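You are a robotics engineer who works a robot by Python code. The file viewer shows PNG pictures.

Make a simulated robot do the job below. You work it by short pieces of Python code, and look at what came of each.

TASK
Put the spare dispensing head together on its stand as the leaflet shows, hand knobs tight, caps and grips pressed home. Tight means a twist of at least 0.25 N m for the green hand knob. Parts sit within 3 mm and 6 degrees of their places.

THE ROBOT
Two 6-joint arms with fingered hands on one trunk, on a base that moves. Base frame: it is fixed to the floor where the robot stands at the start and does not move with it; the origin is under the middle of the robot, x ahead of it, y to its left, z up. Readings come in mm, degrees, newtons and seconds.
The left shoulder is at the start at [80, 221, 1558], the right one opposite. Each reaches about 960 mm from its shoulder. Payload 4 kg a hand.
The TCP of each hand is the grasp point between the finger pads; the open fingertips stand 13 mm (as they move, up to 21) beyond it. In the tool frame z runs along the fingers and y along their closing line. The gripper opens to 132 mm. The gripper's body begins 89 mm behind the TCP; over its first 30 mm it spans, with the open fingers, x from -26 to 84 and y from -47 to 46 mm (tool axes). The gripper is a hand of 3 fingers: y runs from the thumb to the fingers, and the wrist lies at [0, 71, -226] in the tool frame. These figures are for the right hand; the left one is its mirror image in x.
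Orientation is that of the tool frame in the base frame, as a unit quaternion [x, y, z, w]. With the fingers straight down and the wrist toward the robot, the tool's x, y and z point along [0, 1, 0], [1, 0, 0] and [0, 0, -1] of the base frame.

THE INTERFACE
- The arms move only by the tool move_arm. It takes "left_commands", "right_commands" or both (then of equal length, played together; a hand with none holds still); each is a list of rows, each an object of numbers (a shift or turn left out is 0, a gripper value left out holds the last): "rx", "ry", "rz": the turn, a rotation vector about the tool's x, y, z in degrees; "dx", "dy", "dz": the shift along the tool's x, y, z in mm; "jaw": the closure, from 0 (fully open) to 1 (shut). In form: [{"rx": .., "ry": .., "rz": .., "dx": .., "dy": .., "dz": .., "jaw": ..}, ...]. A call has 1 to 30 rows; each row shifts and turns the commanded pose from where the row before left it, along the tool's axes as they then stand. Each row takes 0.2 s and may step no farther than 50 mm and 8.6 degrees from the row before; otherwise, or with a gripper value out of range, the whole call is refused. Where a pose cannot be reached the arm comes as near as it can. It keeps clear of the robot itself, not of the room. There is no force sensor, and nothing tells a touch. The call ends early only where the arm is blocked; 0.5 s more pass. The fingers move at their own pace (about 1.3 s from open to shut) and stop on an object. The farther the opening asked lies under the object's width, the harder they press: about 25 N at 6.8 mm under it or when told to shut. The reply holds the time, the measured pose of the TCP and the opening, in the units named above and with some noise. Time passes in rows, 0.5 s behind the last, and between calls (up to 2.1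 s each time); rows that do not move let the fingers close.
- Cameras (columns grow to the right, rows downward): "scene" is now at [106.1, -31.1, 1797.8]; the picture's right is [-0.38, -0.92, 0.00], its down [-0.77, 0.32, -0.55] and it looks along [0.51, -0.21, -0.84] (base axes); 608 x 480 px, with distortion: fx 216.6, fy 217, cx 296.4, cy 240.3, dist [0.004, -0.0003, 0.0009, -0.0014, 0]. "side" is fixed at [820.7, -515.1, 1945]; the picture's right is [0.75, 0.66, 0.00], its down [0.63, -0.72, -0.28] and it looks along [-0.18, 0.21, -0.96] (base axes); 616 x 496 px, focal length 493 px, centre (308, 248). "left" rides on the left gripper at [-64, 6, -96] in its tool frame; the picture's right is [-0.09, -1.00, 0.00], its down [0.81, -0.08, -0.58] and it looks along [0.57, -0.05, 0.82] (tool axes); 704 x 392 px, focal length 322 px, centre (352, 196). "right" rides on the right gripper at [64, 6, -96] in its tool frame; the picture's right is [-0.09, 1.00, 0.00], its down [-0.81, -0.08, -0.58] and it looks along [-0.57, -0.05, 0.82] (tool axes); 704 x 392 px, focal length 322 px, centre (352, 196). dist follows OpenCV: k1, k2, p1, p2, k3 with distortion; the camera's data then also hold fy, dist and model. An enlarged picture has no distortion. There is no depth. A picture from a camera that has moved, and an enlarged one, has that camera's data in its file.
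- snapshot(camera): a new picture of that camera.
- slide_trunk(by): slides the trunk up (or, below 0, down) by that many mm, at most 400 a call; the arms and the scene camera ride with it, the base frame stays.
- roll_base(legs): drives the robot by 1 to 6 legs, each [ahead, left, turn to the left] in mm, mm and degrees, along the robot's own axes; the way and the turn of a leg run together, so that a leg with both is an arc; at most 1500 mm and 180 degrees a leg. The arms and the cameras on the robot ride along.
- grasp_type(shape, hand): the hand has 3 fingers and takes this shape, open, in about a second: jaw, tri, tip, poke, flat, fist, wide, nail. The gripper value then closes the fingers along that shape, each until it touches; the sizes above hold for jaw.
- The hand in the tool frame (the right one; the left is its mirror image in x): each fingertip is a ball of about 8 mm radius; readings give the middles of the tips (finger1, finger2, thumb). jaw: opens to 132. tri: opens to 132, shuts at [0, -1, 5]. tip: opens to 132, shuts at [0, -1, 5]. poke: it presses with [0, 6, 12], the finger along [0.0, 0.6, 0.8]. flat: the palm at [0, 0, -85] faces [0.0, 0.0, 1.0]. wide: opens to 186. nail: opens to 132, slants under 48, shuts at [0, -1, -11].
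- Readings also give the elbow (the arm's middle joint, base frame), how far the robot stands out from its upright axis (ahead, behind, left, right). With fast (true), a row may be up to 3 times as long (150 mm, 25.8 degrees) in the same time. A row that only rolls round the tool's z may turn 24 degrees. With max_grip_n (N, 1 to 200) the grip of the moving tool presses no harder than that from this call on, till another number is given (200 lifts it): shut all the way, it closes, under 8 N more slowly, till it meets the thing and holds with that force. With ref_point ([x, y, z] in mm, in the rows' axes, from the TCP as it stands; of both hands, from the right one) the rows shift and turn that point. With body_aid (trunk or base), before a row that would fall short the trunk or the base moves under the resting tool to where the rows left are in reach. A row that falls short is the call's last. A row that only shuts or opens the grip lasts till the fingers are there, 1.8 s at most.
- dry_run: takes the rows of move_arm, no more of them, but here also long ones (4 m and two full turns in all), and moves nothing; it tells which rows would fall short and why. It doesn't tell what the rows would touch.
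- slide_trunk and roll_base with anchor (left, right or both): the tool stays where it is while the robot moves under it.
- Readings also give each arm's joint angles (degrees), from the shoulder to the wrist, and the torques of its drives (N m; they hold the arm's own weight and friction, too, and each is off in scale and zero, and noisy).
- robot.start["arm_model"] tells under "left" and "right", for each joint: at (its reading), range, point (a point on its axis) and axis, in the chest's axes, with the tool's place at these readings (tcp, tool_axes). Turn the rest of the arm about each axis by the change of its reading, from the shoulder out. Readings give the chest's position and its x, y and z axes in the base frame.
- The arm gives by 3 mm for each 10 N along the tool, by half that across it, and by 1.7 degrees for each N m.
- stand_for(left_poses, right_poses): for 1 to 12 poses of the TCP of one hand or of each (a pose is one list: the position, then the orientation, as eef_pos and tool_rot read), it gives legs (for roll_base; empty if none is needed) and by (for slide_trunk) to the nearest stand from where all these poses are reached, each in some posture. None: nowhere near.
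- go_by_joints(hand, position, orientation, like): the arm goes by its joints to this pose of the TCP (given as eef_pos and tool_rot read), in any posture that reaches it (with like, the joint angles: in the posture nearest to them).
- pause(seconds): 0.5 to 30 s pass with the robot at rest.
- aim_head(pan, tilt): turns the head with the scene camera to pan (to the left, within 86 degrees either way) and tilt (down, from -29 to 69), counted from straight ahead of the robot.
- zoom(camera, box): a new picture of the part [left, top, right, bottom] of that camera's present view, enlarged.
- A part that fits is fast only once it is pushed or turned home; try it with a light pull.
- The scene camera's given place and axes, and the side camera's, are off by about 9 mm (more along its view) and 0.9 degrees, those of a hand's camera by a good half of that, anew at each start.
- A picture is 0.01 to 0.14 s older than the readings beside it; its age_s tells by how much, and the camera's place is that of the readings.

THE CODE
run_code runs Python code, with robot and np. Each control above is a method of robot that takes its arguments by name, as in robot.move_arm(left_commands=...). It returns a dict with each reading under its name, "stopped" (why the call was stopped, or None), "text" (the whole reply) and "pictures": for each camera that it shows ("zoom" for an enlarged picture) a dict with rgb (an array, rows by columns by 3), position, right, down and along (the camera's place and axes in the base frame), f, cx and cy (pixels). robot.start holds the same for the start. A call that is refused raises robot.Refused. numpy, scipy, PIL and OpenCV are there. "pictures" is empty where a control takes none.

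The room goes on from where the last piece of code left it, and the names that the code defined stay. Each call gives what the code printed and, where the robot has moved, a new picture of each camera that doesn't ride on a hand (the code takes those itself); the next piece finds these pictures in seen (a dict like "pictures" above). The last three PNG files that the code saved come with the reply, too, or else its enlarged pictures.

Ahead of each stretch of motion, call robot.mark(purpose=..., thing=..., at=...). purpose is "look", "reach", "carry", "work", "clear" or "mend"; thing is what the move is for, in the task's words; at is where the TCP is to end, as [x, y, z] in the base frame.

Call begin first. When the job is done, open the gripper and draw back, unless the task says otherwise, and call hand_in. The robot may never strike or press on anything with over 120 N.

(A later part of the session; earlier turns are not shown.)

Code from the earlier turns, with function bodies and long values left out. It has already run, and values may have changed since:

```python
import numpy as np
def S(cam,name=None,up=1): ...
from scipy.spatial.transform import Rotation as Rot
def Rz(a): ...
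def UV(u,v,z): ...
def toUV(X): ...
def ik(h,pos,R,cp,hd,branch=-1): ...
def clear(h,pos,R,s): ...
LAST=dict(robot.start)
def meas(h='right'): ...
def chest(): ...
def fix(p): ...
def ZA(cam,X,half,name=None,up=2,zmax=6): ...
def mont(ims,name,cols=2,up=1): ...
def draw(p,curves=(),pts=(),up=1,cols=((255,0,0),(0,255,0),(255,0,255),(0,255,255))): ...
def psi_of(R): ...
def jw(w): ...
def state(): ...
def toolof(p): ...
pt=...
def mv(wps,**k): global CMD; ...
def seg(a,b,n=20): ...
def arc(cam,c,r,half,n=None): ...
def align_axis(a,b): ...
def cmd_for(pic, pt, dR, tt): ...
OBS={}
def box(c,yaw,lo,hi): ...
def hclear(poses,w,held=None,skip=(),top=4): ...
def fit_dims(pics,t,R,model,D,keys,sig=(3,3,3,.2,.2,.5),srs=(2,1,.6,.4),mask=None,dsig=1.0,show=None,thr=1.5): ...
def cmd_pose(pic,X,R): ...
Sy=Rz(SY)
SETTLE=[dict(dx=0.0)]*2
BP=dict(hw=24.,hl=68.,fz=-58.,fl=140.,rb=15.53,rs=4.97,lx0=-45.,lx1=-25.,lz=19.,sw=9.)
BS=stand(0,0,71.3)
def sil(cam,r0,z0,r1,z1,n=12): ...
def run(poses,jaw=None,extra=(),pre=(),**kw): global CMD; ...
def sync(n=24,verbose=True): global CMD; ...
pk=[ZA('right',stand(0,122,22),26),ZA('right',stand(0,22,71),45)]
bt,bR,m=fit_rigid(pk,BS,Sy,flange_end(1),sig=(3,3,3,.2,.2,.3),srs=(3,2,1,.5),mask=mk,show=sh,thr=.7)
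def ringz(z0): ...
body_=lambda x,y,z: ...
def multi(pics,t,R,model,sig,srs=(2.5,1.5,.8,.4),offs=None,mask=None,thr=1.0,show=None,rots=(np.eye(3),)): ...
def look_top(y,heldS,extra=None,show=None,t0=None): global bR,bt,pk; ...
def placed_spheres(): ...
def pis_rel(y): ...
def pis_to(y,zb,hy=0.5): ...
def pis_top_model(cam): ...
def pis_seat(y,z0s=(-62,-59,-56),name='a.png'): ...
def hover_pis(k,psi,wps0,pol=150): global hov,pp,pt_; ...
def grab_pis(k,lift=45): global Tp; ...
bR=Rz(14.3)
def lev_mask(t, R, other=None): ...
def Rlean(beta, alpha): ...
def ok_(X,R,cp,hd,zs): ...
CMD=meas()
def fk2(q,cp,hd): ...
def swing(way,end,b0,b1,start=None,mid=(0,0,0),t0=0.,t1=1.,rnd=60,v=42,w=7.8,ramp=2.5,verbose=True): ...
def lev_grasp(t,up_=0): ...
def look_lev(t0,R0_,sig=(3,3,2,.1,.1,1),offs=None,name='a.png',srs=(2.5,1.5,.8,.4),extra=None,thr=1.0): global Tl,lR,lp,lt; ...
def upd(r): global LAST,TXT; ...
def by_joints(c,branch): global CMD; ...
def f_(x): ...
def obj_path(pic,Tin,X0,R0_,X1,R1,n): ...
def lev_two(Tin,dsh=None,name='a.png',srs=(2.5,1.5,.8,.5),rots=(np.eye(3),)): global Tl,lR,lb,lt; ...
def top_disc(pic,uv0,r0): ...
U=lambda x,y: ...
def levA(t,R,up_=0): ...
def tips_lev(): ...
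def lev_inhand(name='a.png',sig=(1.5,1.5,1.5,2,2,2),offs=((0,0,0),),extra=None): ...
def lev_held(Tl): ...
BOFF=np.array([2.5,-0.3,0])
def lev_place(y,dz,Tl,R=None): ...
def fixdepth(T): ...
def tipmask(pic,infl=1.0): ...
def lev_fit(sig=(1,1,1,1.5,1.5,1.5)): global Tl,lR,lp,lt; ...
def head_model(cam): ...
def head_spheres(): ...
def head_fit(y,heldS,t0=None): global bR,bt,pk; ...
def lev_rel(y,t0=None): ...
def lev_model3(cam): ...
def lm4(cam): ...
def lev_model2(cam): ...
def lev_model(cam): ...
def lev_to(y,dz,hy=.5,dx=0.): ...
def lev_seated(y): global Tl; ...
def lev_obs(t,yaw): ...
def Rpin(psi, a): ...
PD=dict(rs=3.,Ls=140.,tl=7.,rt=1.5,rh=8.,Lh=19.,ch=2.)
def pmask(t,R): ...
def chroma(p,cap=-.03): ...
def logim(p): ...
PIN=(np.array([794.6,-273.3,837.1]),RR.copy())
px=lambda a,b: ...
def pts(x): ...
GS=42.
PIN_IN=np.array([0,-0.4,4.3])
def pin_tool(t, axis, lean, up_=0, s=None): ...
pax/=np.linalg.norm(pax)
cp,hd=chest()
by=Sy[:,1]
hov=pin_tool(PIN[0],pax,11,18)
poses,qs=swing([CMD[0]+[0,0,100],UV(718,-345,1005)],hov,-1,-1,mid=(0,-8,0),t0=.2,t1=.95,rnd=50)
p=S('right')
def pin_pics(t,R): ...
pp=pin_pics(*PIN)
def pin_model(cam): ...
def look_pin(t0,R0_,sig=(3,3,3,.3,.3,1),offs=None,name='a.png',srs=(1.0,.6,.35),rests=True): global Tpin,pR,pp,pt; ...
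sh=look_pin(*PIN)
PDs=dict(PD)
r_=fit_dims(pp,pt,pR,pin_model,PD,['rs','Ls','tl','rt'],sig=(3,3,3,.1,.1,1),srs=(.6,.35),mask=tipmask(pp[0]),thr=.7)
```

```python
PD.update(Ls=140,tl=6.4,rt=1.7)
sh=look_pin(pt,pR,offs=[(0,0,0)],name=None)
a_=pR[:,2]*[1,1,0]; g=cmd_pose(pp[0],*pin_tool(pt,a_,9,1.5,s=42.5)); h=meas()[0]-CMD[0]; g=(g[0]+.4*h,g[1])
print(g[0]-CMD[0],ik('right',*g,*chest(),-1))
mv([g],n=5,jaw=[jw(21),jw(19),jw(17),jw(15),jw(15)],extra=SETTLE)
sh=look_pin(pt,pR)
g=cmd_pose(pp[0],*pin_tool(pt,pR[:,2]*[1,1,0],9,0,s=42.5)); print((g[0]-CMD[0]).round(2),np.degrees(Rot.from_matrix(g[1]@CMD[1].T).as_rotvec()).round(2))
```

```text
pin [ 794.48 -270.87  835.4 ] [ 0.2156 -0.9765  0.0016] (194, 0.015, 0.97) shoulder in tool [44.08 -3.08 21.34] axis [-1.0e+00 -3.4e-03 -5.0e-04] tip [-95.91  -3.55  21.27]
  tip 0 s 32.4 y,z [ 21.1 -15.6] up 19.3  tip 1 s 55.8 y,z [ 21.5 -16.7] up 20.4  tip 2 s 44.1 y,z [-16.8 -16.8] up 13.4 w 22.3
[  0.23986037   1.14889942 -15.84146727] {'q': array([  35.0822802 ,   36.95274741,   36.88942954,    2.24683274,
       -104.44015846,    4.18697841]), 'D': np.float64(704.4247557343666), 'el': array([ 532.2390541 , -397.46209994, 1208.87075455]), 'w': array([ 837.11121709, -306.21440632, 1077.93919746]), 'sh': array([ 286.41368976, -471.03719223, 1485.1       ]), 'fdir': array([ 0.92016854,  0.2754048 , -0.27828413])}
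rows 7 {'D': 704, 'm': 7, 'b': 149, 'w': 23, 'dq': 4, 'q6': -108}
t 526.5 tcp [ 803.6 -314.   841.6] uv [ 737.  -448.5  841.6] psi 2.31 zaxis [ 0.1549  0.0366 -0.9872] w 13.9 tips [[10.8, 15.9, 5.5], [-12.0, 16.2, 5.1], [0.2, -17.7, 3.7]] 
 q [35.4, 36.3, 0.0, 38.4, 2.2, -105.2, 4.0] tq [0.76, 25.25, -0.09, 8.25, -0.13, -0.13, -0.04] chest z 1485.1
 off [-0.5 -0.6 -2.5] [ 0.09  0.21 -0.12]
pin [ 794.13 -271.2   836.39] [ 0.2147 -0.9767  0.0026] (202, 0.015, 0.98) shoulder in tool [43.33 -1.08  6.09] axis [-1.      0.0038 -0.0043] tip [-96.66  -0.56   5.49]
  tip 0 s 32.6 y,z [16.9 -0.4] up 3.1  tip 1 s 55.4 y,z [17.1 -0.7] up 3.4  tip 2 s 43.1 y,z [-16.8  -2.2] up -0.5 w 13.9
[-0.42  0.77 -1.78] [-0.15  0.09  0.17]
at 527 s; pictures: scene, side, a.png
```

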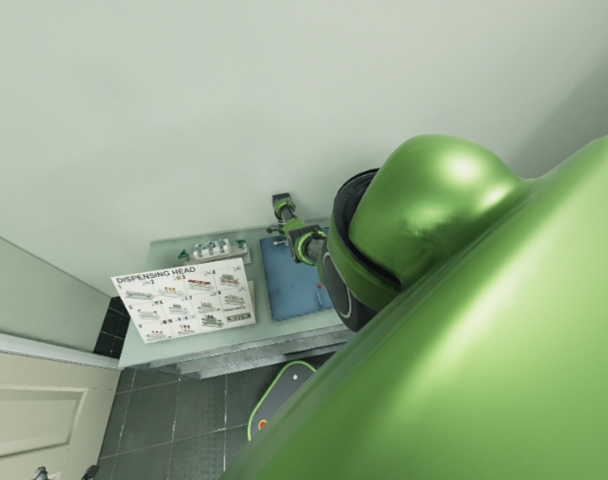

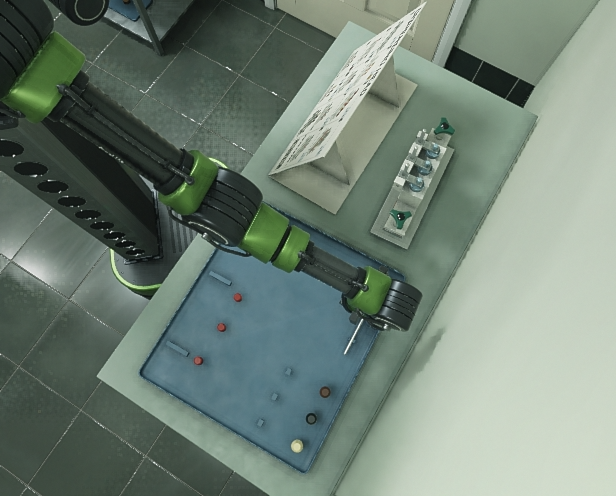

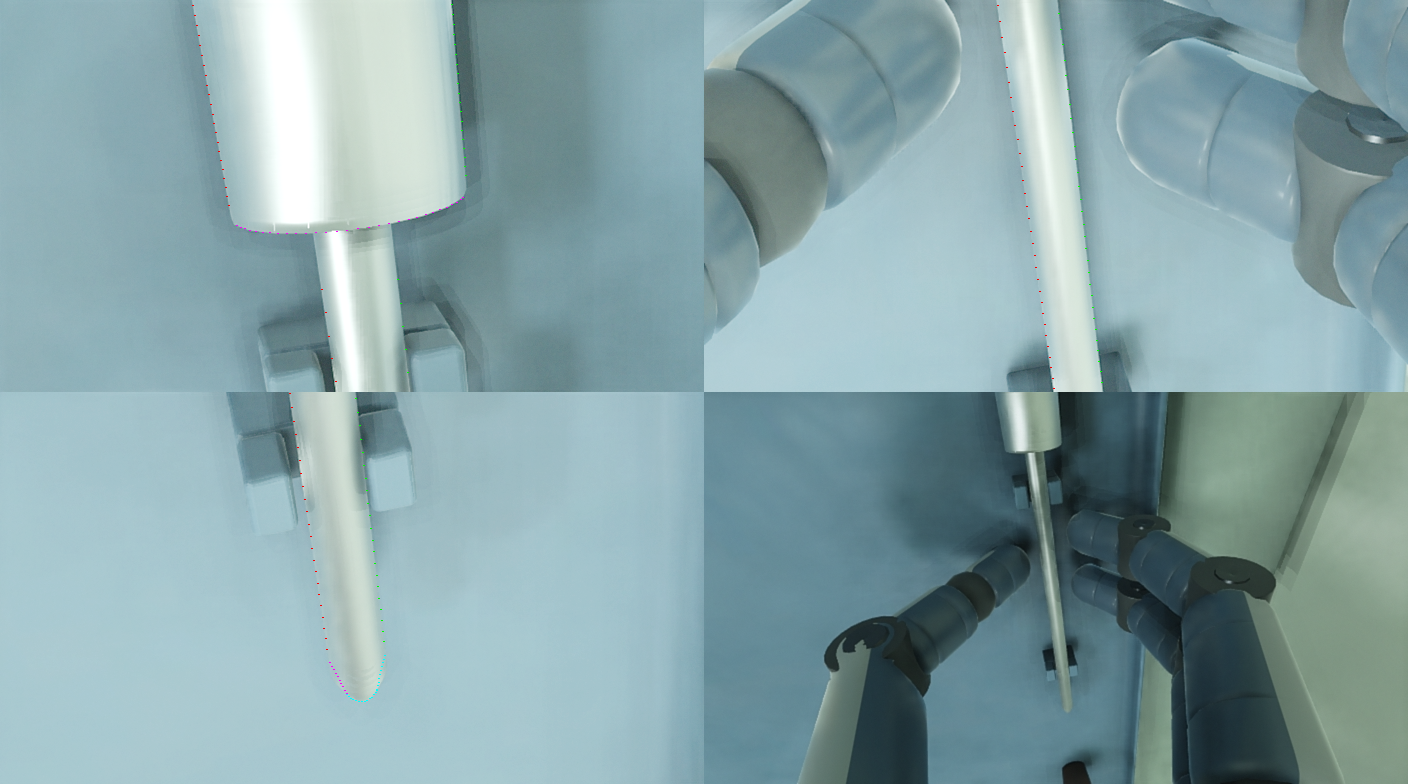

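```python
run([(CMD[0]+[-0.1,0.4,-1.2],CMD[1]),(CMD[0]+[-0.2,0.6,-2.4],CMD[1])],jaw=[jw(10.5),jw(10.5)],extra=SETTLE)
sh=look_pin(pt,pR)
```

```text
rows 4 {'D': 706, 'm': 11, 'b': 151, 'w': 23, 'dq': 1, 'q6': -104}
t 528.4 tcp [ 804.3 -313.8  840.9] uv [ 737.7 -448.4  840.9] psi 2.32 zaxis [ 0.1565  0.0353 -0.9871] w 10.5 tips [[11.7, 14.2, 6.8], [-12.0, 14.7, 6.5], [-0.3, -13.1, 4.1]] 
 q [35.3, 36.5, 0.0, 37.6, 2.3, -104.7, 4.1] tq [-0.54, 23.65, -0.13, 8.06, 0.03, -0.31, 0.0] chest z 1485.1
 off [ 0.4 -1.  -0.8] [ 0.02  0.12 -0.13]
pin [ 793.81 -270.93  835.8 ] [ 0.2149 -0.9766  0.0016] (201, 0.017, 0.97) shoulder in tool [42.9  -1.21  4.33] axis [-1.      0.0038 -0.0041] tip [-97.09  -0.68   3.76]
  tip 0 s 31.3 y,z [15.3  2.6] up -0.1  tip 1 s 55.0 y,z [15.7  2.4] up 0.1  tip 2 s 43.2 y,z [-12.1  -0.1] up -1.9 w 10.5
at 528 s; pictures: scene, side, a.png
```

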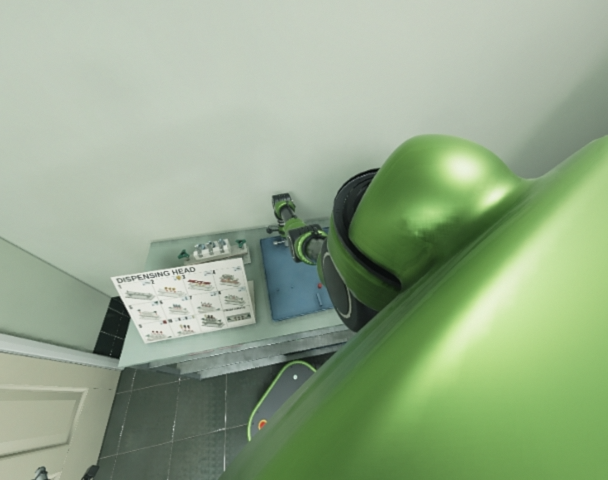

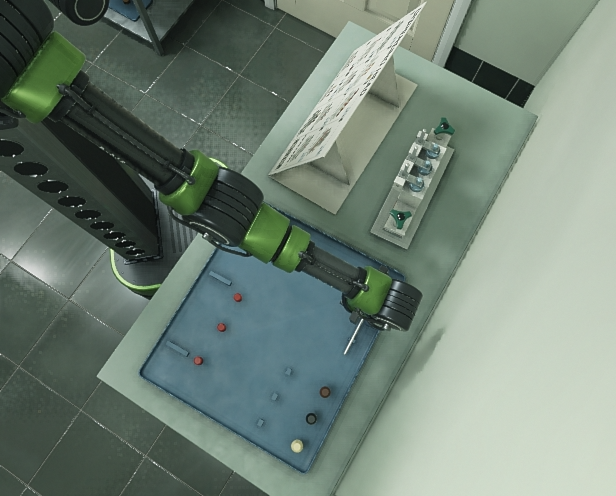

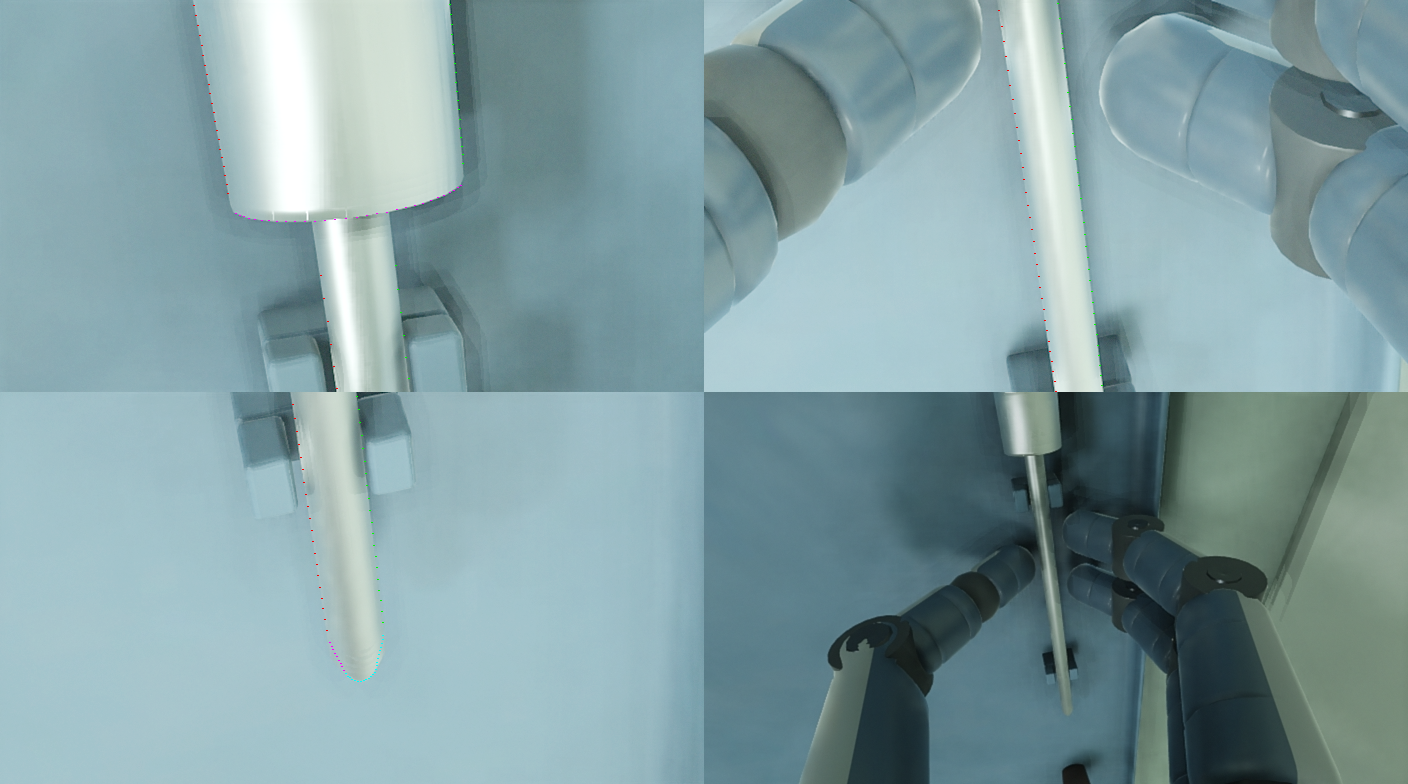

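```python
upd(robot.move_arm(right_commands=[dict(dy=-0.5,jaw=jw(7)),dict(jaw=1.0)],max_grip_n=14)); CMD=(CMD[0]+CMD[1]@[0,-.5,0],CMD[1]); state()
sh=look_pin(pt,pR,sig=(2,2,2,1,1,1))
sync(40)
```

```text
t 529.2 tcp [ 803.6 -313.8  841.5] uv [ 737.1 -448.3  841.5] psi 2.31 zaxis [ 0.1549  0.0366 -0.9872] w 7.1 tips [[11.7, 9.2, 4.0], [-11.9, 8.4, 4.2], [0.6, -9.2, 1.6]] 
 q [35.4, 36.3, 0.0, 37.9, 2.3, -104.8, 4.1] tq [0.73, 24.21, -0.02, 8.78, -0.09, -0.26, -0.01] chest z 1485.1
pin [ 794.43 -272.53  835.49] [ 0.2133 -0.977   0.0039] (189, 0.014, 0.96) shoulder in tool [42.68 -0.7   3.44] axis [-1.      0.0015 -0.0049] tip [-97.32  -0.49   2.76]
  tip 0 s 31.0 y,z [9.9 0.7] up 0.9  tip 1 s 54.6 y,z [9. 1.] up 0.4  tip 2 s 42.1 y,z [-8.6 -1.6] up 0.2 w 7.1
sync n 40 rms 0.99 drift [-0.03 -0.06 -0.04] [ 0.05  0.   -0.04] meas-cmd [ 0.2  -0.84 -0.03  0.04  0.21 -0.08]
at 529 s; pictures: scene, side, a.png
```

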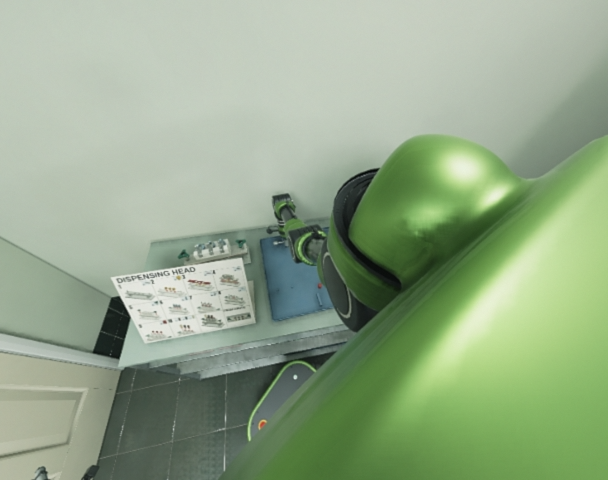

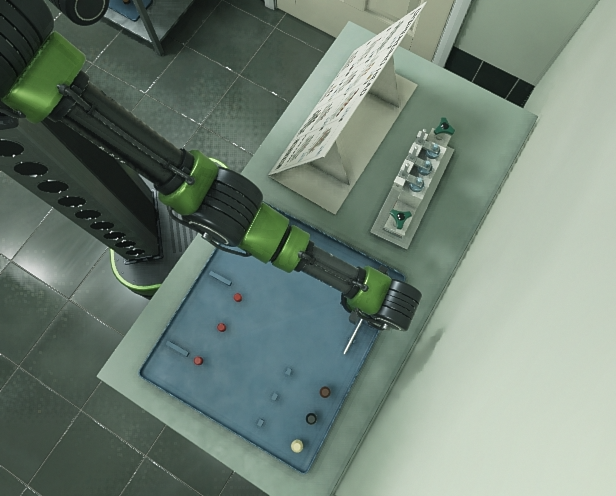

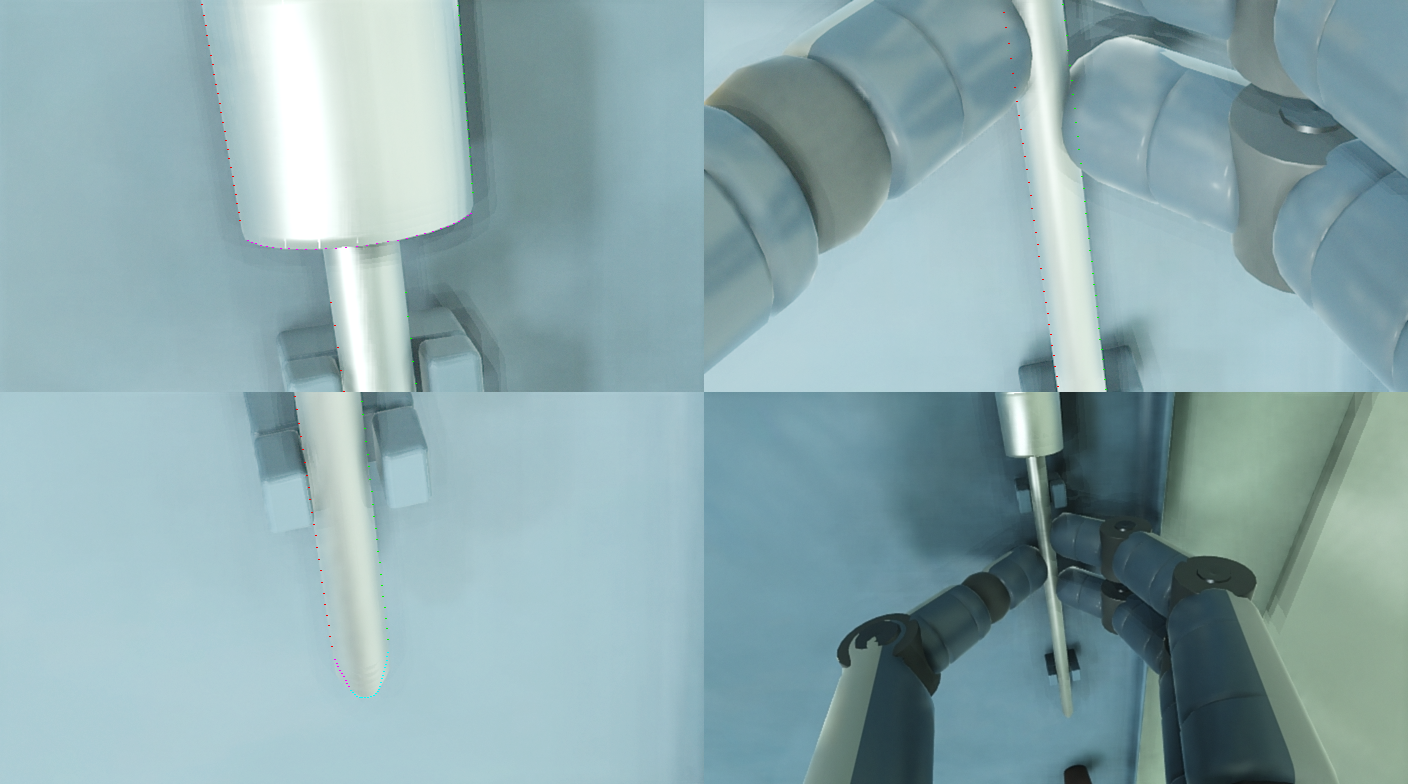

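```python
def pin_held(T): return np.array([[*(T[0]+T[1][:,2]*s),r] for s,r in [(-9,12.5)]+[(s,3.5) for s in range(5,141,9)]])
by=Rz(14.3)[:,1]
def pin_place(gap,T,lean=0,dx=0,dz=0):
    # tip 'gap' mm before the right lug's face
    X=body_(-36+dx,-68-gap,11.1+dz)+Sy@BOFF; R=pin_tool(X,by,lean)[1]; R=align_axis(R@T[1][:,2],by)@R
    return (X-R@(T[0]+T[1][:,2]*PD['Ls']),R)
robot.mark(purpose='carry',thing='steel pin',at=[float(x) for x in pin_place(-70,Tpin)[0]])
mv([(CMD[0]+[0.3,0,14],CMD[1]@Rot.from_euler('X',-2,degrees=True).as_matrix())],n=4,extra=[dict(dx=0.)])
p=S('right');p['cam']='right';t,R=toolof(p)
sh=look_pin(t+R@Tpin[0],R@Tpin[1],sig=(2,2,2,2,2,2),srs=(2,1,.6,.35))
```

```text
rows 5 {'D': 703, 'm': 7, 'b': 148, 'w': 24, 'dq': 4, 'q6': -108}
t 530.4 tcp [ 804.2 -312.5  853.5] uv [ 737.9 -447.1  853.5] psi 2.32 zaxis [ 0.1864  0.0442 -0.9815] w 7.2 tips [[11.7, 9.2, 4.0], [-11.9, 8.4, 4.2], [0.6, -9.2, 1.6]] 
 q [35.3, 32.8, 0.0, 46.7, 2.3, -108.2, 4.3] tq [0.2, 23.88, -0.09, 9.3, -0.08, -0.25, 0.02] chest z 1485.1
 off [ 0.5  0.5 -2. ] [ 0.06  0.32 -0.06]
pin [ 794.76 -271.61  847.93] [ 0.2104 -0.9773  0.0257] (191, 0.016, 0.98) shoulder in tool [42.62 -0.72  4.78] axis [-0.9995  0.002  -0.0311] tip [-97.32  -0.45   0.43]
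  tip 0 s 30.9 y,z [9.9 0.2] up 1.7  tip 1 s 54.5 y,z [9.  1.1] up 0.6  tip 2 s 42.1 y,z [-8.6 -1.9] up 0.2 w 7.2
at 530 s; pictures: scene, side, a.png
```

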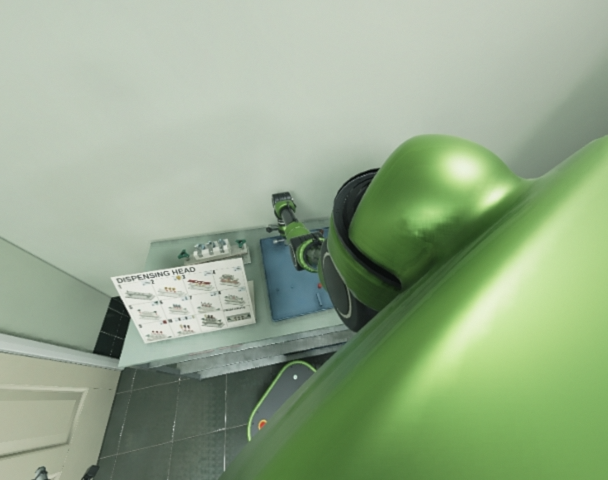

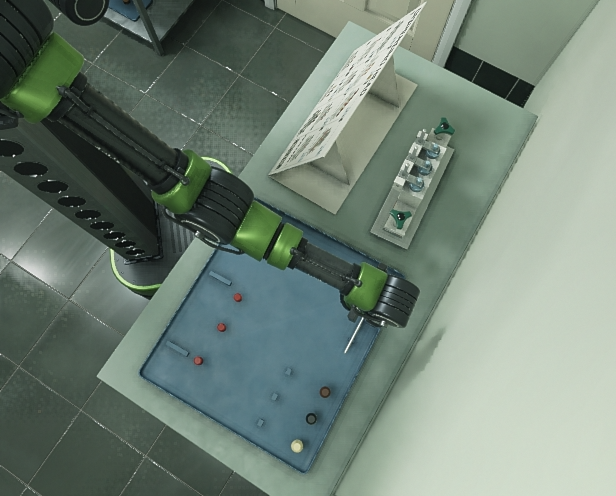

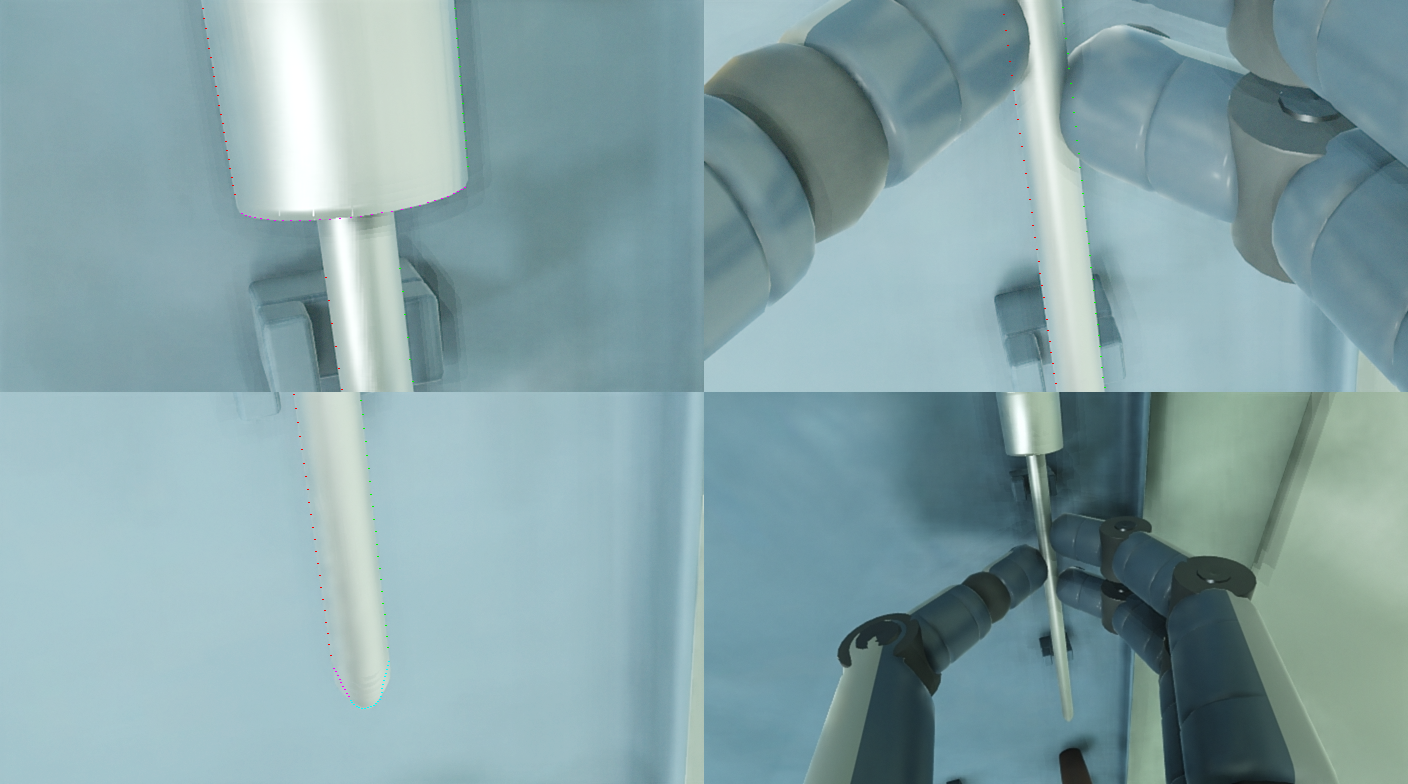

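```python
sync(40)
OBS['rests']=OBS.pop('pin')[2:]
hov=pin_place(14,Tpin,lean=3); cp,hd=chest()
print(toUV(CMD[0]),toUV(hov[0]),psi_of(hov[1]),hov[1][:,2],ik('right',*hov,cp,hd,-1)['q'])
H=pin_held(Tpin)
def tipuv(c): return toUV(c[0]+c[1]@(Tpin[0]+Tpin[1][:,2]*140)).round().tolist()
for way,mid,t0,t1 in(([UV(725,-450,900),UV(690,-410,965),hov[0]-by*35+[0,0,3]],(0,0,0),0,.88),([UV(725,-450,900),UV(690,-410,965),hov[0]-by*35+[0,0,3]],(-25,0,0),0,.88),([UV(725,-450,900),UV(690,-410,965),hov[0]-by*35+[0,0,3]],(-25,-8,0),0,.88)):
    poses,qs=swing(way,hov,-1,-1,mid=mid,t0=t0,t1=t1,rnd=50)
    print(hclear(poses,6,held=H), hclear(poses[3:-3],6,held=H)); print([(toUV(p).round().tolist(),round(psi_of(R)),round(np.degrees(np.arccos(-R[2,2]))),tipuv((p,R))) for p,R in poses[::2]])
```

```text
sync n 40 rms 0.94 drift [ 0.06 -0.03  0.01] [0.02 0.04 0.05] meas-cmd [ 0.44  0.49 -2.03  0.04  0.28 -0.1 ]
[ 737.3598424  -447.54525065  855.5320657 ] [ 667.21522133 -303.26368414  961.72397147] -175.79434240744598 [-0.04304746 -0.04302834 -0.99814602] [  14.15282812   12.76417772   93.88110575  -15.84518672  -73.03532733
 -157.23362752]
rows 28 margin 8 board,wall [58. 37.] max dq [ 2.  6. 10.  1.  2.  8.] J6 near 0 [-73. -73.] qmax 98.0
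[('rests', 8.7), ('body', 10.8), ('tray', 11.4), ('knobR', 18.4)] [('knobR', 25.1), ('rests', 32.7), ('tray', 36.6), ('body', 53.9)]
[([737.0, -448.0, 856.0], 3, 13, [742.0, -545.0, 855.0]), ([733.0, -448.0, 870.0], 8, 23, [749.0, -544.0, 866.0]), ([727.0, -448.0, 892.0], 21, 32, [764.0, -538.0, 887.0]), ([720.0, -444.0, 908.0], 37, 37, [778.0, -522.0, 909.0]), ([713.0, -436.0, 922.0], 55, 40, [789.0, -497.0, 930.0]), ([706.0, -428.0, 935.0], 74, 40, [794.0, -468.0, 951.0]), ([700.0, -420.0, 946.0], 92, 39, [793.0, -435.0, 970.0]), ([694.0, -411.0, 954.0], 107, 35, [787.0, -400.0, 983.0]), ([689.0, -401.0, 960.0], 122, 31, [774.0, -365.0, 991.0]), ([685.0, -389.0, 963.0], 135, 25, [757.0, -331.0, 992.0]), ([680.0, -376.0, 965.0], 148, 18, [735.0, -299.0, 988.0]), ([676.0, -361.0, 965.0], 161, 11, [710.0, -271.0, 979.0]), ([672.0, -344.0, 965.0], 174, 4, [683.0, -247.0, 968.0]), ([668.0, -312.0, 962.0], -177, 3, [662.0, -214.0, 959.0])]
rows 28 margin 8 board,wall [58. 37.] max dq [2. 5. 9. 4. 2. 7.] J6 near 0 [-73. -73.] qmax 98.0
[('rests', 8.6), ('body', 10.8), ('tray', 11.2), ('knobR', 18.4)] [('knobR', 21.2), ('rests', 24.8), ('tray', 30.2), ('body', 55.6)]
[([737.0, -448.0, 856.0], 3, 13, [742.0, -545.0, 855.0]), ([734.0, -448.0, 869.0], 10, 22, [750.0, -544.0, 870.0]), ([728.0, -449.0, 887.0], 26, 29, [765.0, -538.0, 897.0]), ([723.0, -446.0, 902.0], 43, 31, [779.0, -523.0, 922.0]), ([717.0, -441.0, 915.0], 59, 31, [789.0, -500.0, 943.0]), ([710.0, -433.0, 927.0], 74, 29, [794.0, -470.0, 961.0]), ([704.0, -426.0, 939.0], 88, 26, [794.0, -438.0, 974.0]), ([698.0, -418.0, 949.0], 102, 22, [789.0, -404.0, 981.0]), ([692.0, -408.0, 957.0], 116, 17, [778.0, -370.0, 983.0]), ([687.0, -396.0, 962.0], 130, 12, [762.0, -336.0, 981.0]), ([682.0, -382.0, 965.0], 144, 8, [740.0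, -304.0, 976.0]), ([677.0, -365.0, 965.0], 158, 4, [714.0, -275.0, 970.0]), ([672.0, -345.0, 965.0], 173, 2, [684.0, -248.0, 964.0]), ([668.0, -311.0, 962.0], -177, 3, [662.0, -214.0, 959.0])]
rows 28 margin 7 board,wall [58. 37.] max dq [2. 5. 9. 4. 2. 7.] J6 near 0 [-73. -73.] qmax 97.0
[('rests', 8.7), ('body', 10.8), ('tray', 11.4), ('knobR', 18.4)] [('knobR', 20.3), ('rests', 26.8), ('tray', 32.2), ('body', 54.8)]
[([737.0, -448.0, 856.0], 3, 13, [742.0, -545.0, 856.0]), ([733.0, -448.0, 870.0], 12, 21, [752.0, -544.0, 872.0]), ([728.0, -449.0, 889.0], 27, 25, [767.0, -537.0, 899.0]), ([722.0, -445.0, 905.0], 43, 26, [781.0, -520.0, 922.0]), ([715.0, -439.0, 918.0], 59, 25, [791.0, -496.0, 940.0]), ([709.0, -431.0, 930.0], 73, 22, [796.0, -466.0, 955.0]), ([702.0, -424.0, 942.0], 87, 19, [796.0, -434.0, 965.0]), ([696.0, -415.0, 951.0], 101, 15, [791.0, -400.0, 971.0]), ([691.0, -405.0, 958.0], 115, 11, [779.0, -366.0, 972.0]), ([686.0, -393.0, 963.0], 130, 8, [762.0, -332.0, 972.0]), ([681.0, -379.0, 965.0], 144, 6, [739.0, -301.0, 970.0]), ([677.0, -363.0, 965.0], 159, 5, [713.0, -273.0, 967.0]), ([672.0, -344.0, 965.0], 173, 3, [684.0, -248.0, 964.0]), ([668.0, -311.0, 962.0], -177, 3, [662.0, -214.0, 959.0])]
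at 530 s; pictures: scene, side
```

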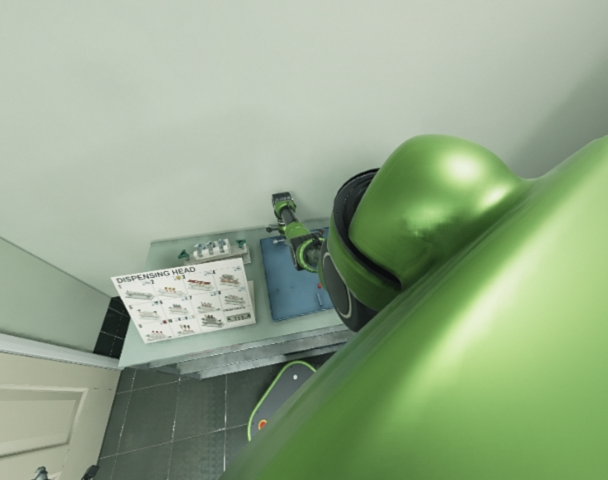

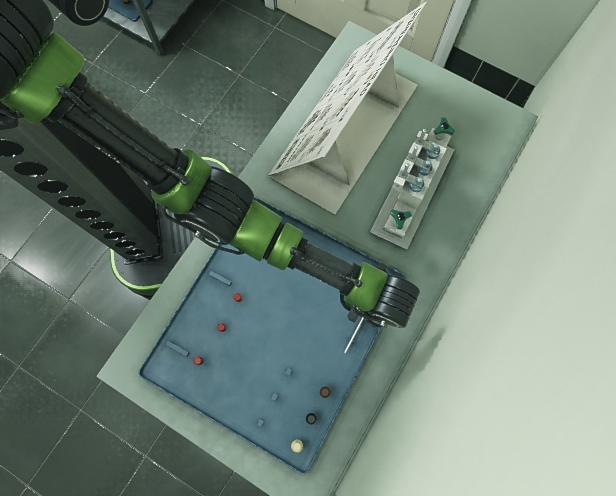

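```python
poses,qs=swing([UV(725,-450,900),UV(690,-410,972),hov[0]-by*35+[0,0,8]],hov,-1,-1,mid=(-25,-7,0),t0=0,t1=.88,rnd=50)
print(hclear(poses,6,held=H), hclear(poses[3:-3],6,held=H))
run(poses,extra=SETTLE)
sync(40)
p=S('right');p['cam']='right';t,R=toolof(p)
sh=look_pin(t+R@Tpin[0],R@Tpin[1],sig=(2,2,2,2,2,2),srs=(2,1,.6,.35))
hole=body_(-36,-68,11.1)+Sy@[4,0,0]
mont([ZA('right',hole,14),ZA('right',hole+[10,0,0],50),ZA('side',hole,40),p],'b.png',2,1)
```

```text
rows 28 margin 7 board,wall [58. 37.] max dq [2. 5. 9. 4. 2. 7.] J6 near 0 [-73. -73.] qmax 98.0
[('rests', 8.7), ('body', 10.8), ('tray', 11.4), ('knobR', 18.4)] [('knobR', 26.0), ('rests', 26.9), ('tray', 32.4), ('body', 55.0)]
rows 30 {'D': 685, 'm': 7, 'b': 58, 'w': 37, 'dq': 9, 'q6': -108}
t 536.9 tcp [ 710.6 -184.4  961.3] uv [ 667.9 -304.8  961.3] psi -175.97 zaxis [-0.0476 -0.0415 -0.998 ] w 6.7 tips [[12.1, 8.0, 3.9], [-12.0, 7.5, 4.6], [-0.8, -9.3, 1.8]] 
 q [14.5, 12.5, 0.0, 94.5, -15.6, -73.4, -157.5] tq [0.85, 18.67, -0.05, 10.29, -0.21, 0.51, -0.06] chest z 1485.1
 off [ 0.9 -1.4 -0.4] [ 0.08  0.25 -0.18]
sync n 40 rms 0.99 drift [ 0.28 -0.03 -0.22] [-0.02 -0.14  0.02] meas-cmd [ 0.64 -1.32 -0.2   0.1   0.39 -0.2 ]
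pin [ 722.6  -226.36  956.46] [-0.239   0.9706  0.0281] (173, 0.021, 0.98) shoulder in tool [42.38 -0.94  6.62] axis [-9.982e-01 -7.000e-04 -6.030e-02] tip [-97.36  -1.03  -1.82]
  tip 0 s 30.4 y,z [ 9.  -0.9] up 1.4  tip 1 s 54.4 y,z [8.5 1.3] up -0.8  tip 2 s 43.4 y,z [-8.3 -2.2] up 1.7 w 6.7
at 537 s; pictures: scene, side, a.png, b.png
```

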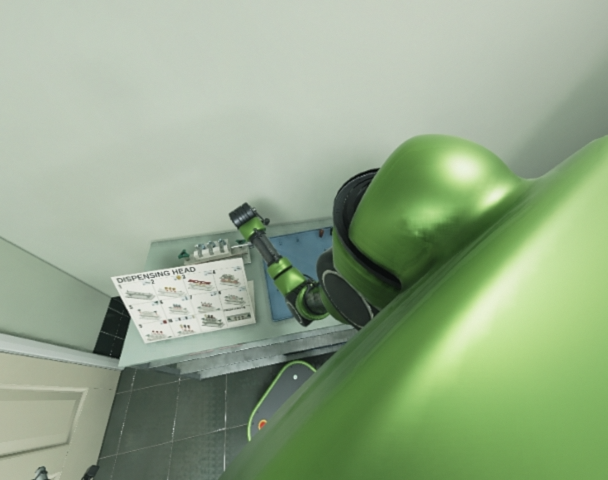

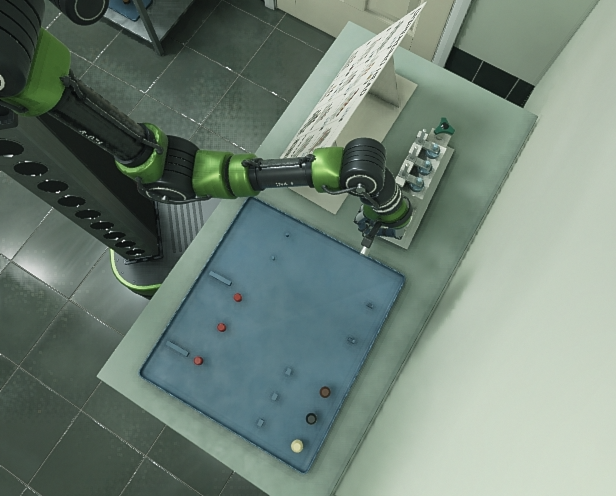

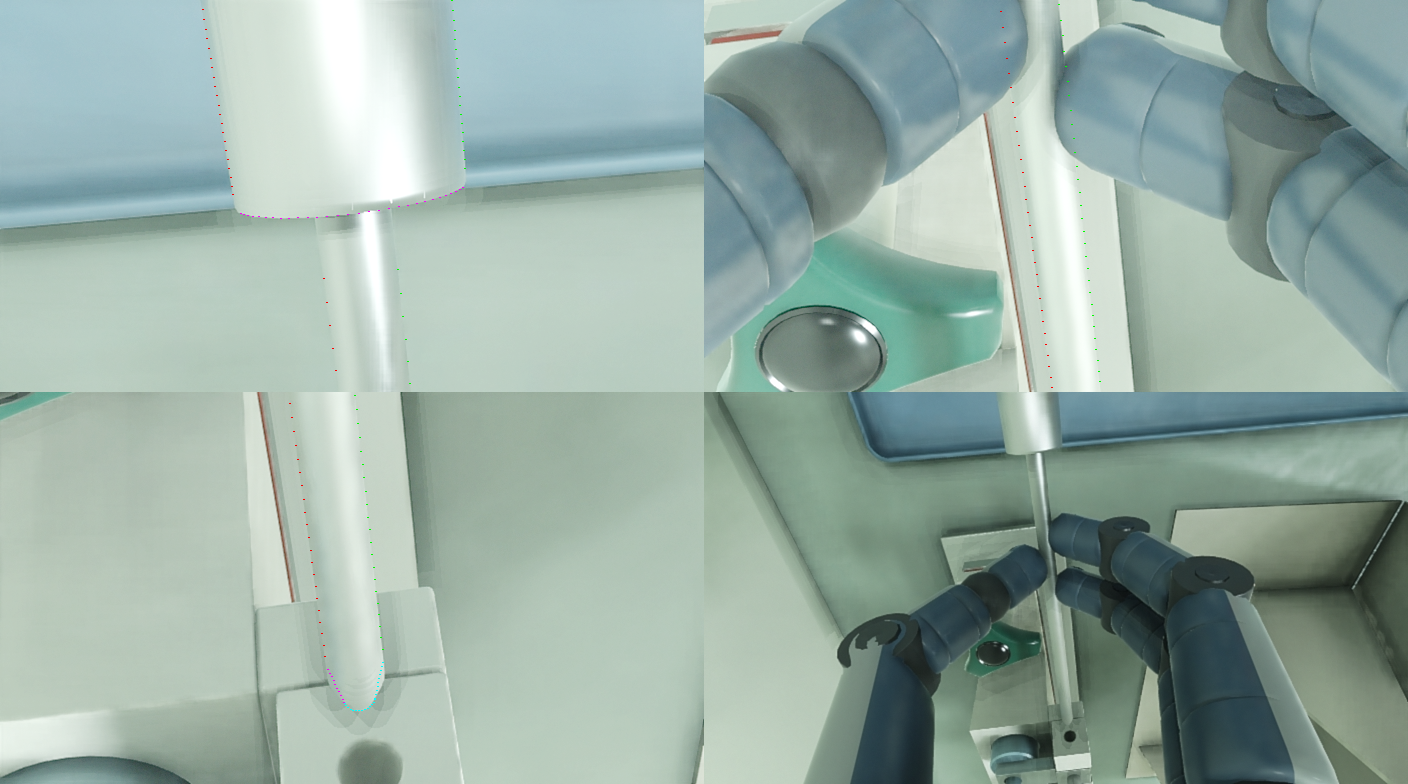

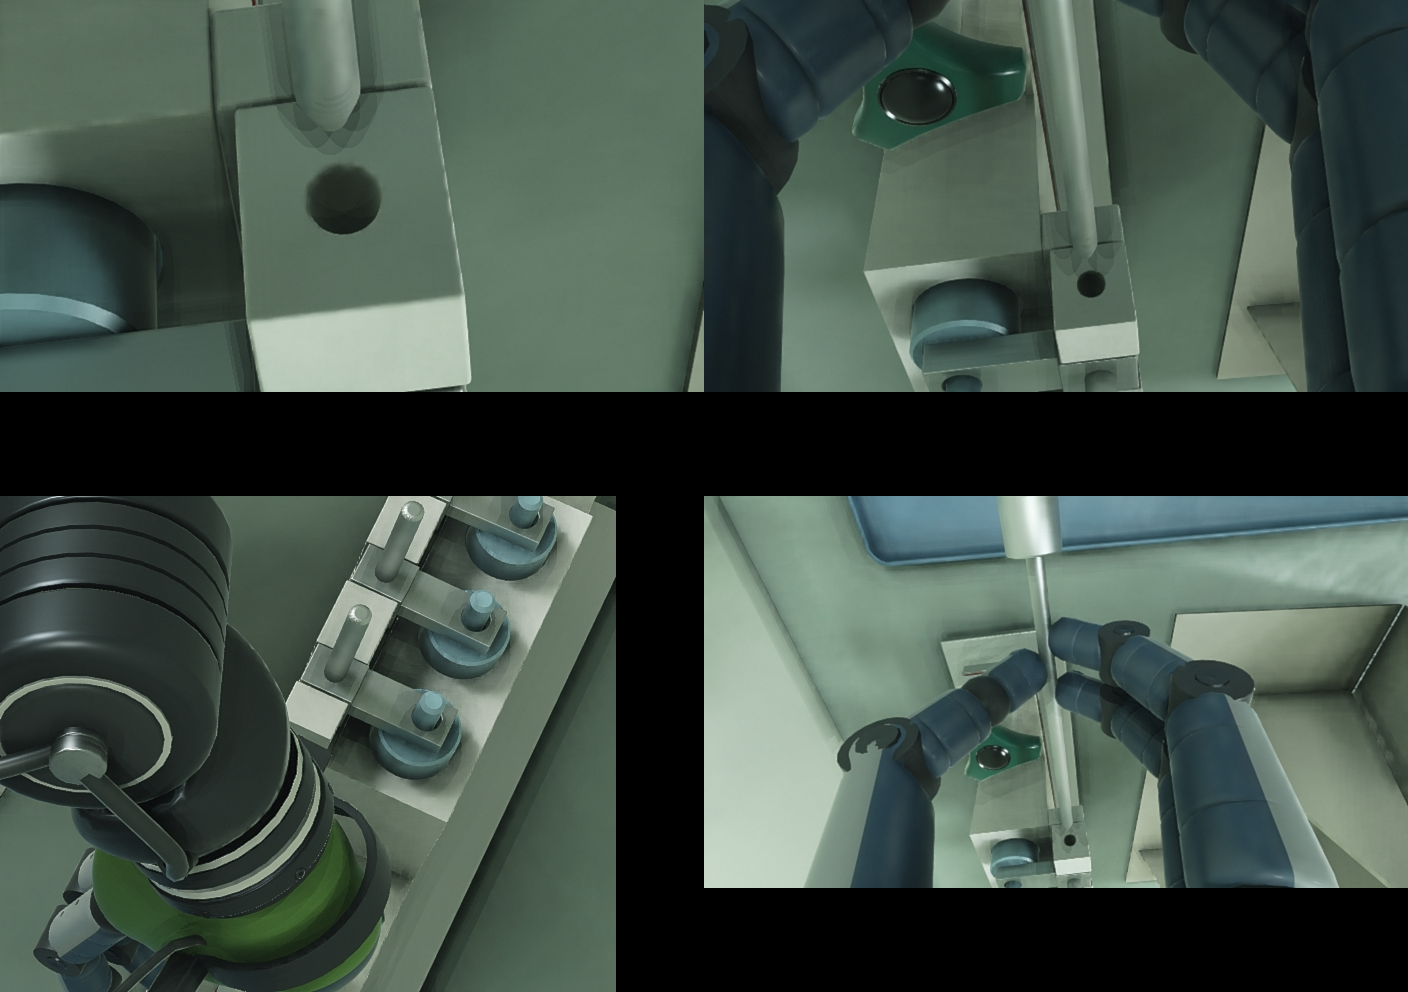

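```python
print(BP)
def end_model(cam):
    g_=BP;hw,hl,x0,x1,lz,sw=[g_[k] for k in('hw','hl','lx0','lx1','lz','sw')]; y=-hl
    a=np.radians(np.linspace(0,360,40,endpoint=False)); hc=np.stack([BP.get('px',-35.9)+BP.get('pr',3.65)*np.cos(a),0*a+y,BP.get('pz',11.1)+BP.get('pr',3.65)*np.sin(a)],1)
    C=[hc,seg((x0,y,1.5),(x0,y,lz-1.5),16),seg((x1,y,1.5),(x1,y,lz-1.5),16),seg((x0+1.5,y,lz),(x1-1.5,y,lz),16),seg((x0,y+1.5,lz),(x0,-44-sw-1,lz),10),seg((x1,y+1.5,lz),(x1,-44-sw-1,lz),10),seg((x0+1.5,-44-sw,lz),(x1-1.5,-44-sw,lz),12)]
    C+=[seg((x1+8,y,0),(hw-1.5,y,0),30),seg((hw,y+1.5,0),(hw,y+50,0),30),seg((hw,y,-1.5),(hw,y,-45),30),arc(cam,(0,-44,0),g_['rb'],60,20)]
    return C
def pin_mask(q0):
    tm=tipmask(q0)
    def m(q,X):
        S_=np.array([pt+pR[:,2]*s for s in np.arange(0,141,2.)]); d=X-q['position']; L=np.linalg.norm(d,axis=1); d=d/L[:,None]; c=S_-q['position']; s=d@c.T; d2=(c**2).sum(1)[None]-s**2
        return tm(q,X)&~((d2<3.9**2)&(s<L[:,None]+1)).any(1)
    return m
def end_fit(t0=None,name='b.png',hole=True):
    global pk,bt,bR
    t0=BS+Sy@[4,0,0] if t0 is None else t0; R0_=Rz(14.3); sh=[]
    pk=[logim(ZA('right',t0+R0_@np.array(X,float),h)) for X,h in(((-36,-66,13),14),((0,-62,-8),30))]
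    mdl=end_model if hole else (lambda cam:end_model(cam)[1:])
    bt,bR,m=multi(pk,t0,R0_,mdl,(3,3,3,.3,.3,.3),srs=(2.5,1.5,.8,.4),mask=pin_mask(pk[0]),show=sh,thr=.5,offs=[(0,0,0),(-3,0,0),(3,0,0),(0,3,0),(0,-3,0)])
    tip=bR.T@(pt+pR[:,2]*PD['Ls']-bt); a=bR.T@pR[:,2]; sho=bR.T@(pt-bt)
    print('head',(Sy.T@(bt-BS)).round(2),Rot.from_matrix(bR).as_euler('ZXY',degrees=True).round(2),m)
    print('tip - hole',(tip-[-35.9,-68,11.1]).round(2),'axis dx,dz (deg)',np.degrees(a[[0,2]]).round(2),'shoulder',(sho-[-35.9,-68,11.1]).round(2))
    if name: mont(sh,name,2,1)
    return sh
sh=end_fit()
```

```text
{'hw': 23.95, 'hl': 67.9, 'fz': -58.00436118054657, 'fl': 137.9, 'rb': 15.53, 'rs': 4.97, 'lx0': -45.9, 'lx1': -26.1, 'lz': 21.9, 'sw': 8.6}
head [ 4.15 -3.38  2.37] [14.63  0.28  0.41] (343, 0.061, 0.91)
tip - hole [  0.05 -13.07  -0.07] axis dx,dz (deg) [0.79 1.33] shoulder [  -1.87 -153.01   -3.33]
at 537 s; pictures: b.png
```

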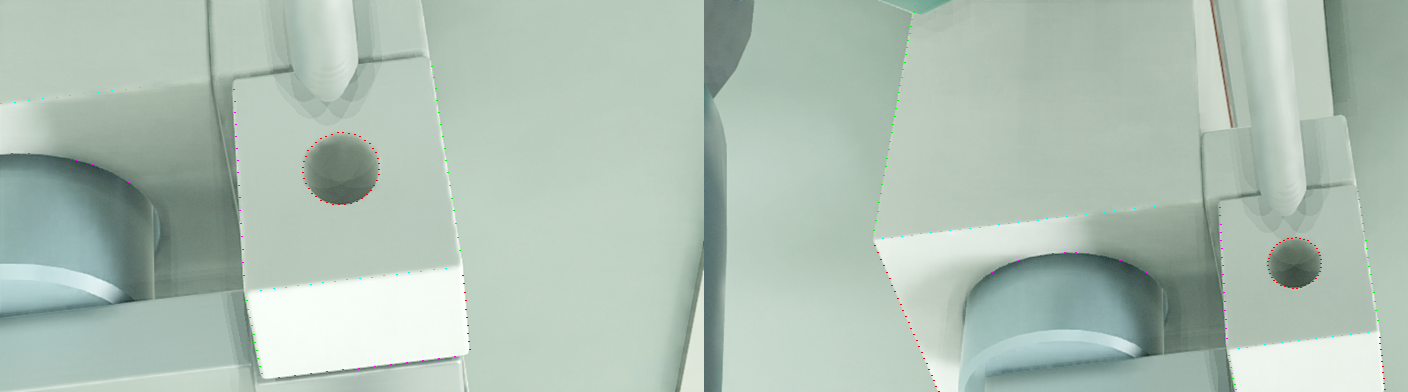

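```python
def pin_to(gap,hy=.4,dx=0,dz=0,kr=1.):
    dR=Rot.from_rotvec(kr*Rot.from_matrix(align_axis(pR[:,2],bR[:,1])).as_rotvec()).as_matrix()
    c=cmd_for(pk[0],pt+pR[:,2]*PD['Ls'],dR,bt+bR@[-35.9+dx,-68-gap,11.1+dz]); h=meas()[0]-CMD[0]; return (c[0]+hy*h,c[1])
def pin_look(t0=None,hole=True):
    p=S('right');p['cam']='right';t,R=toolof(p)
    s1=look_pin(t+R@Tpin[0],R@Tpin[1],sig=(2,2,2,2,2,2),srs=(1.5,1,.6,.35),name=None,offs=[(0,0,0)])
    s2=end_fit(t0,name=None,hole=hole); mont([s1[0],s1[2]]+s2,'a.png',2,1)
c=pin_to(2.5); print((c[0]-CMD[0]).round(2),np.degrees(Rot.from_matrix(c[1]@CMD[1].T).as_rotvec()).round(2))
mv([c],n=4,extra=SETTLE)
pin_look(bt)
```

```text
[-1.22 10.05  2.3 ] [-1.29 -0.35  0.79]
rows 6 {'D': 550, 'm': 15, 'b': 51, 'w': 136, 'dq': 1, 'q6': -73}
t 538.3 tcp [ 709.7 -174.9  963.6] uv [ 668.7 -295.2  963.6] psi -174.92 zaxis [-0.037  -0.0648 -0.9972] w 6.7 tips [[12.1, 8.0, 3.9], [-12.0, 7.5, 4.6], [-0.8, -9.3, 1.8]] 
 q [13.0, 13.6, 0.0, 93.3, -16.9, -73.7, -157.5] tq [0.44, 17.56, -0.06, 10.92, -0.22, 0.53, -0.06] chest z 1485.1
 off [ 1.  -1.9 -0.2] [0.09 0.19 0.12]
pin [ 722.86 -216.84  958.92] [-0.2568  0.9665  0.0048] (175, 0.02, 0.97) shoulder in tool [42.41 -0.92  6.5 ] axis [-9.982e-01 -6.000e-04 -6.010e-02] tip [-97.34  -1.01  -1.91]
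  tip 0 s 30.4 y,z [ 8.9 -0.8] up 1.2  tip 1 s 54.4 y,z [8.5 1.4] up -0.9  tip 2 s 43.4 y,z [-8.3 -2.1] up 1.7 w 6.7
head [ 3.33 -3.96  1.43] [14.72  0.25  0.32] (317, 0.042, 0.97)
tip - hole [ 0.88 -3.24  0.04] axis dx,dz (deg) [-0.16  0.02] shoulder [ 1.2700e+00 -1.4324e+02 -1.0000e-02]
at 538 s; pictures: scene, side, a.png
```

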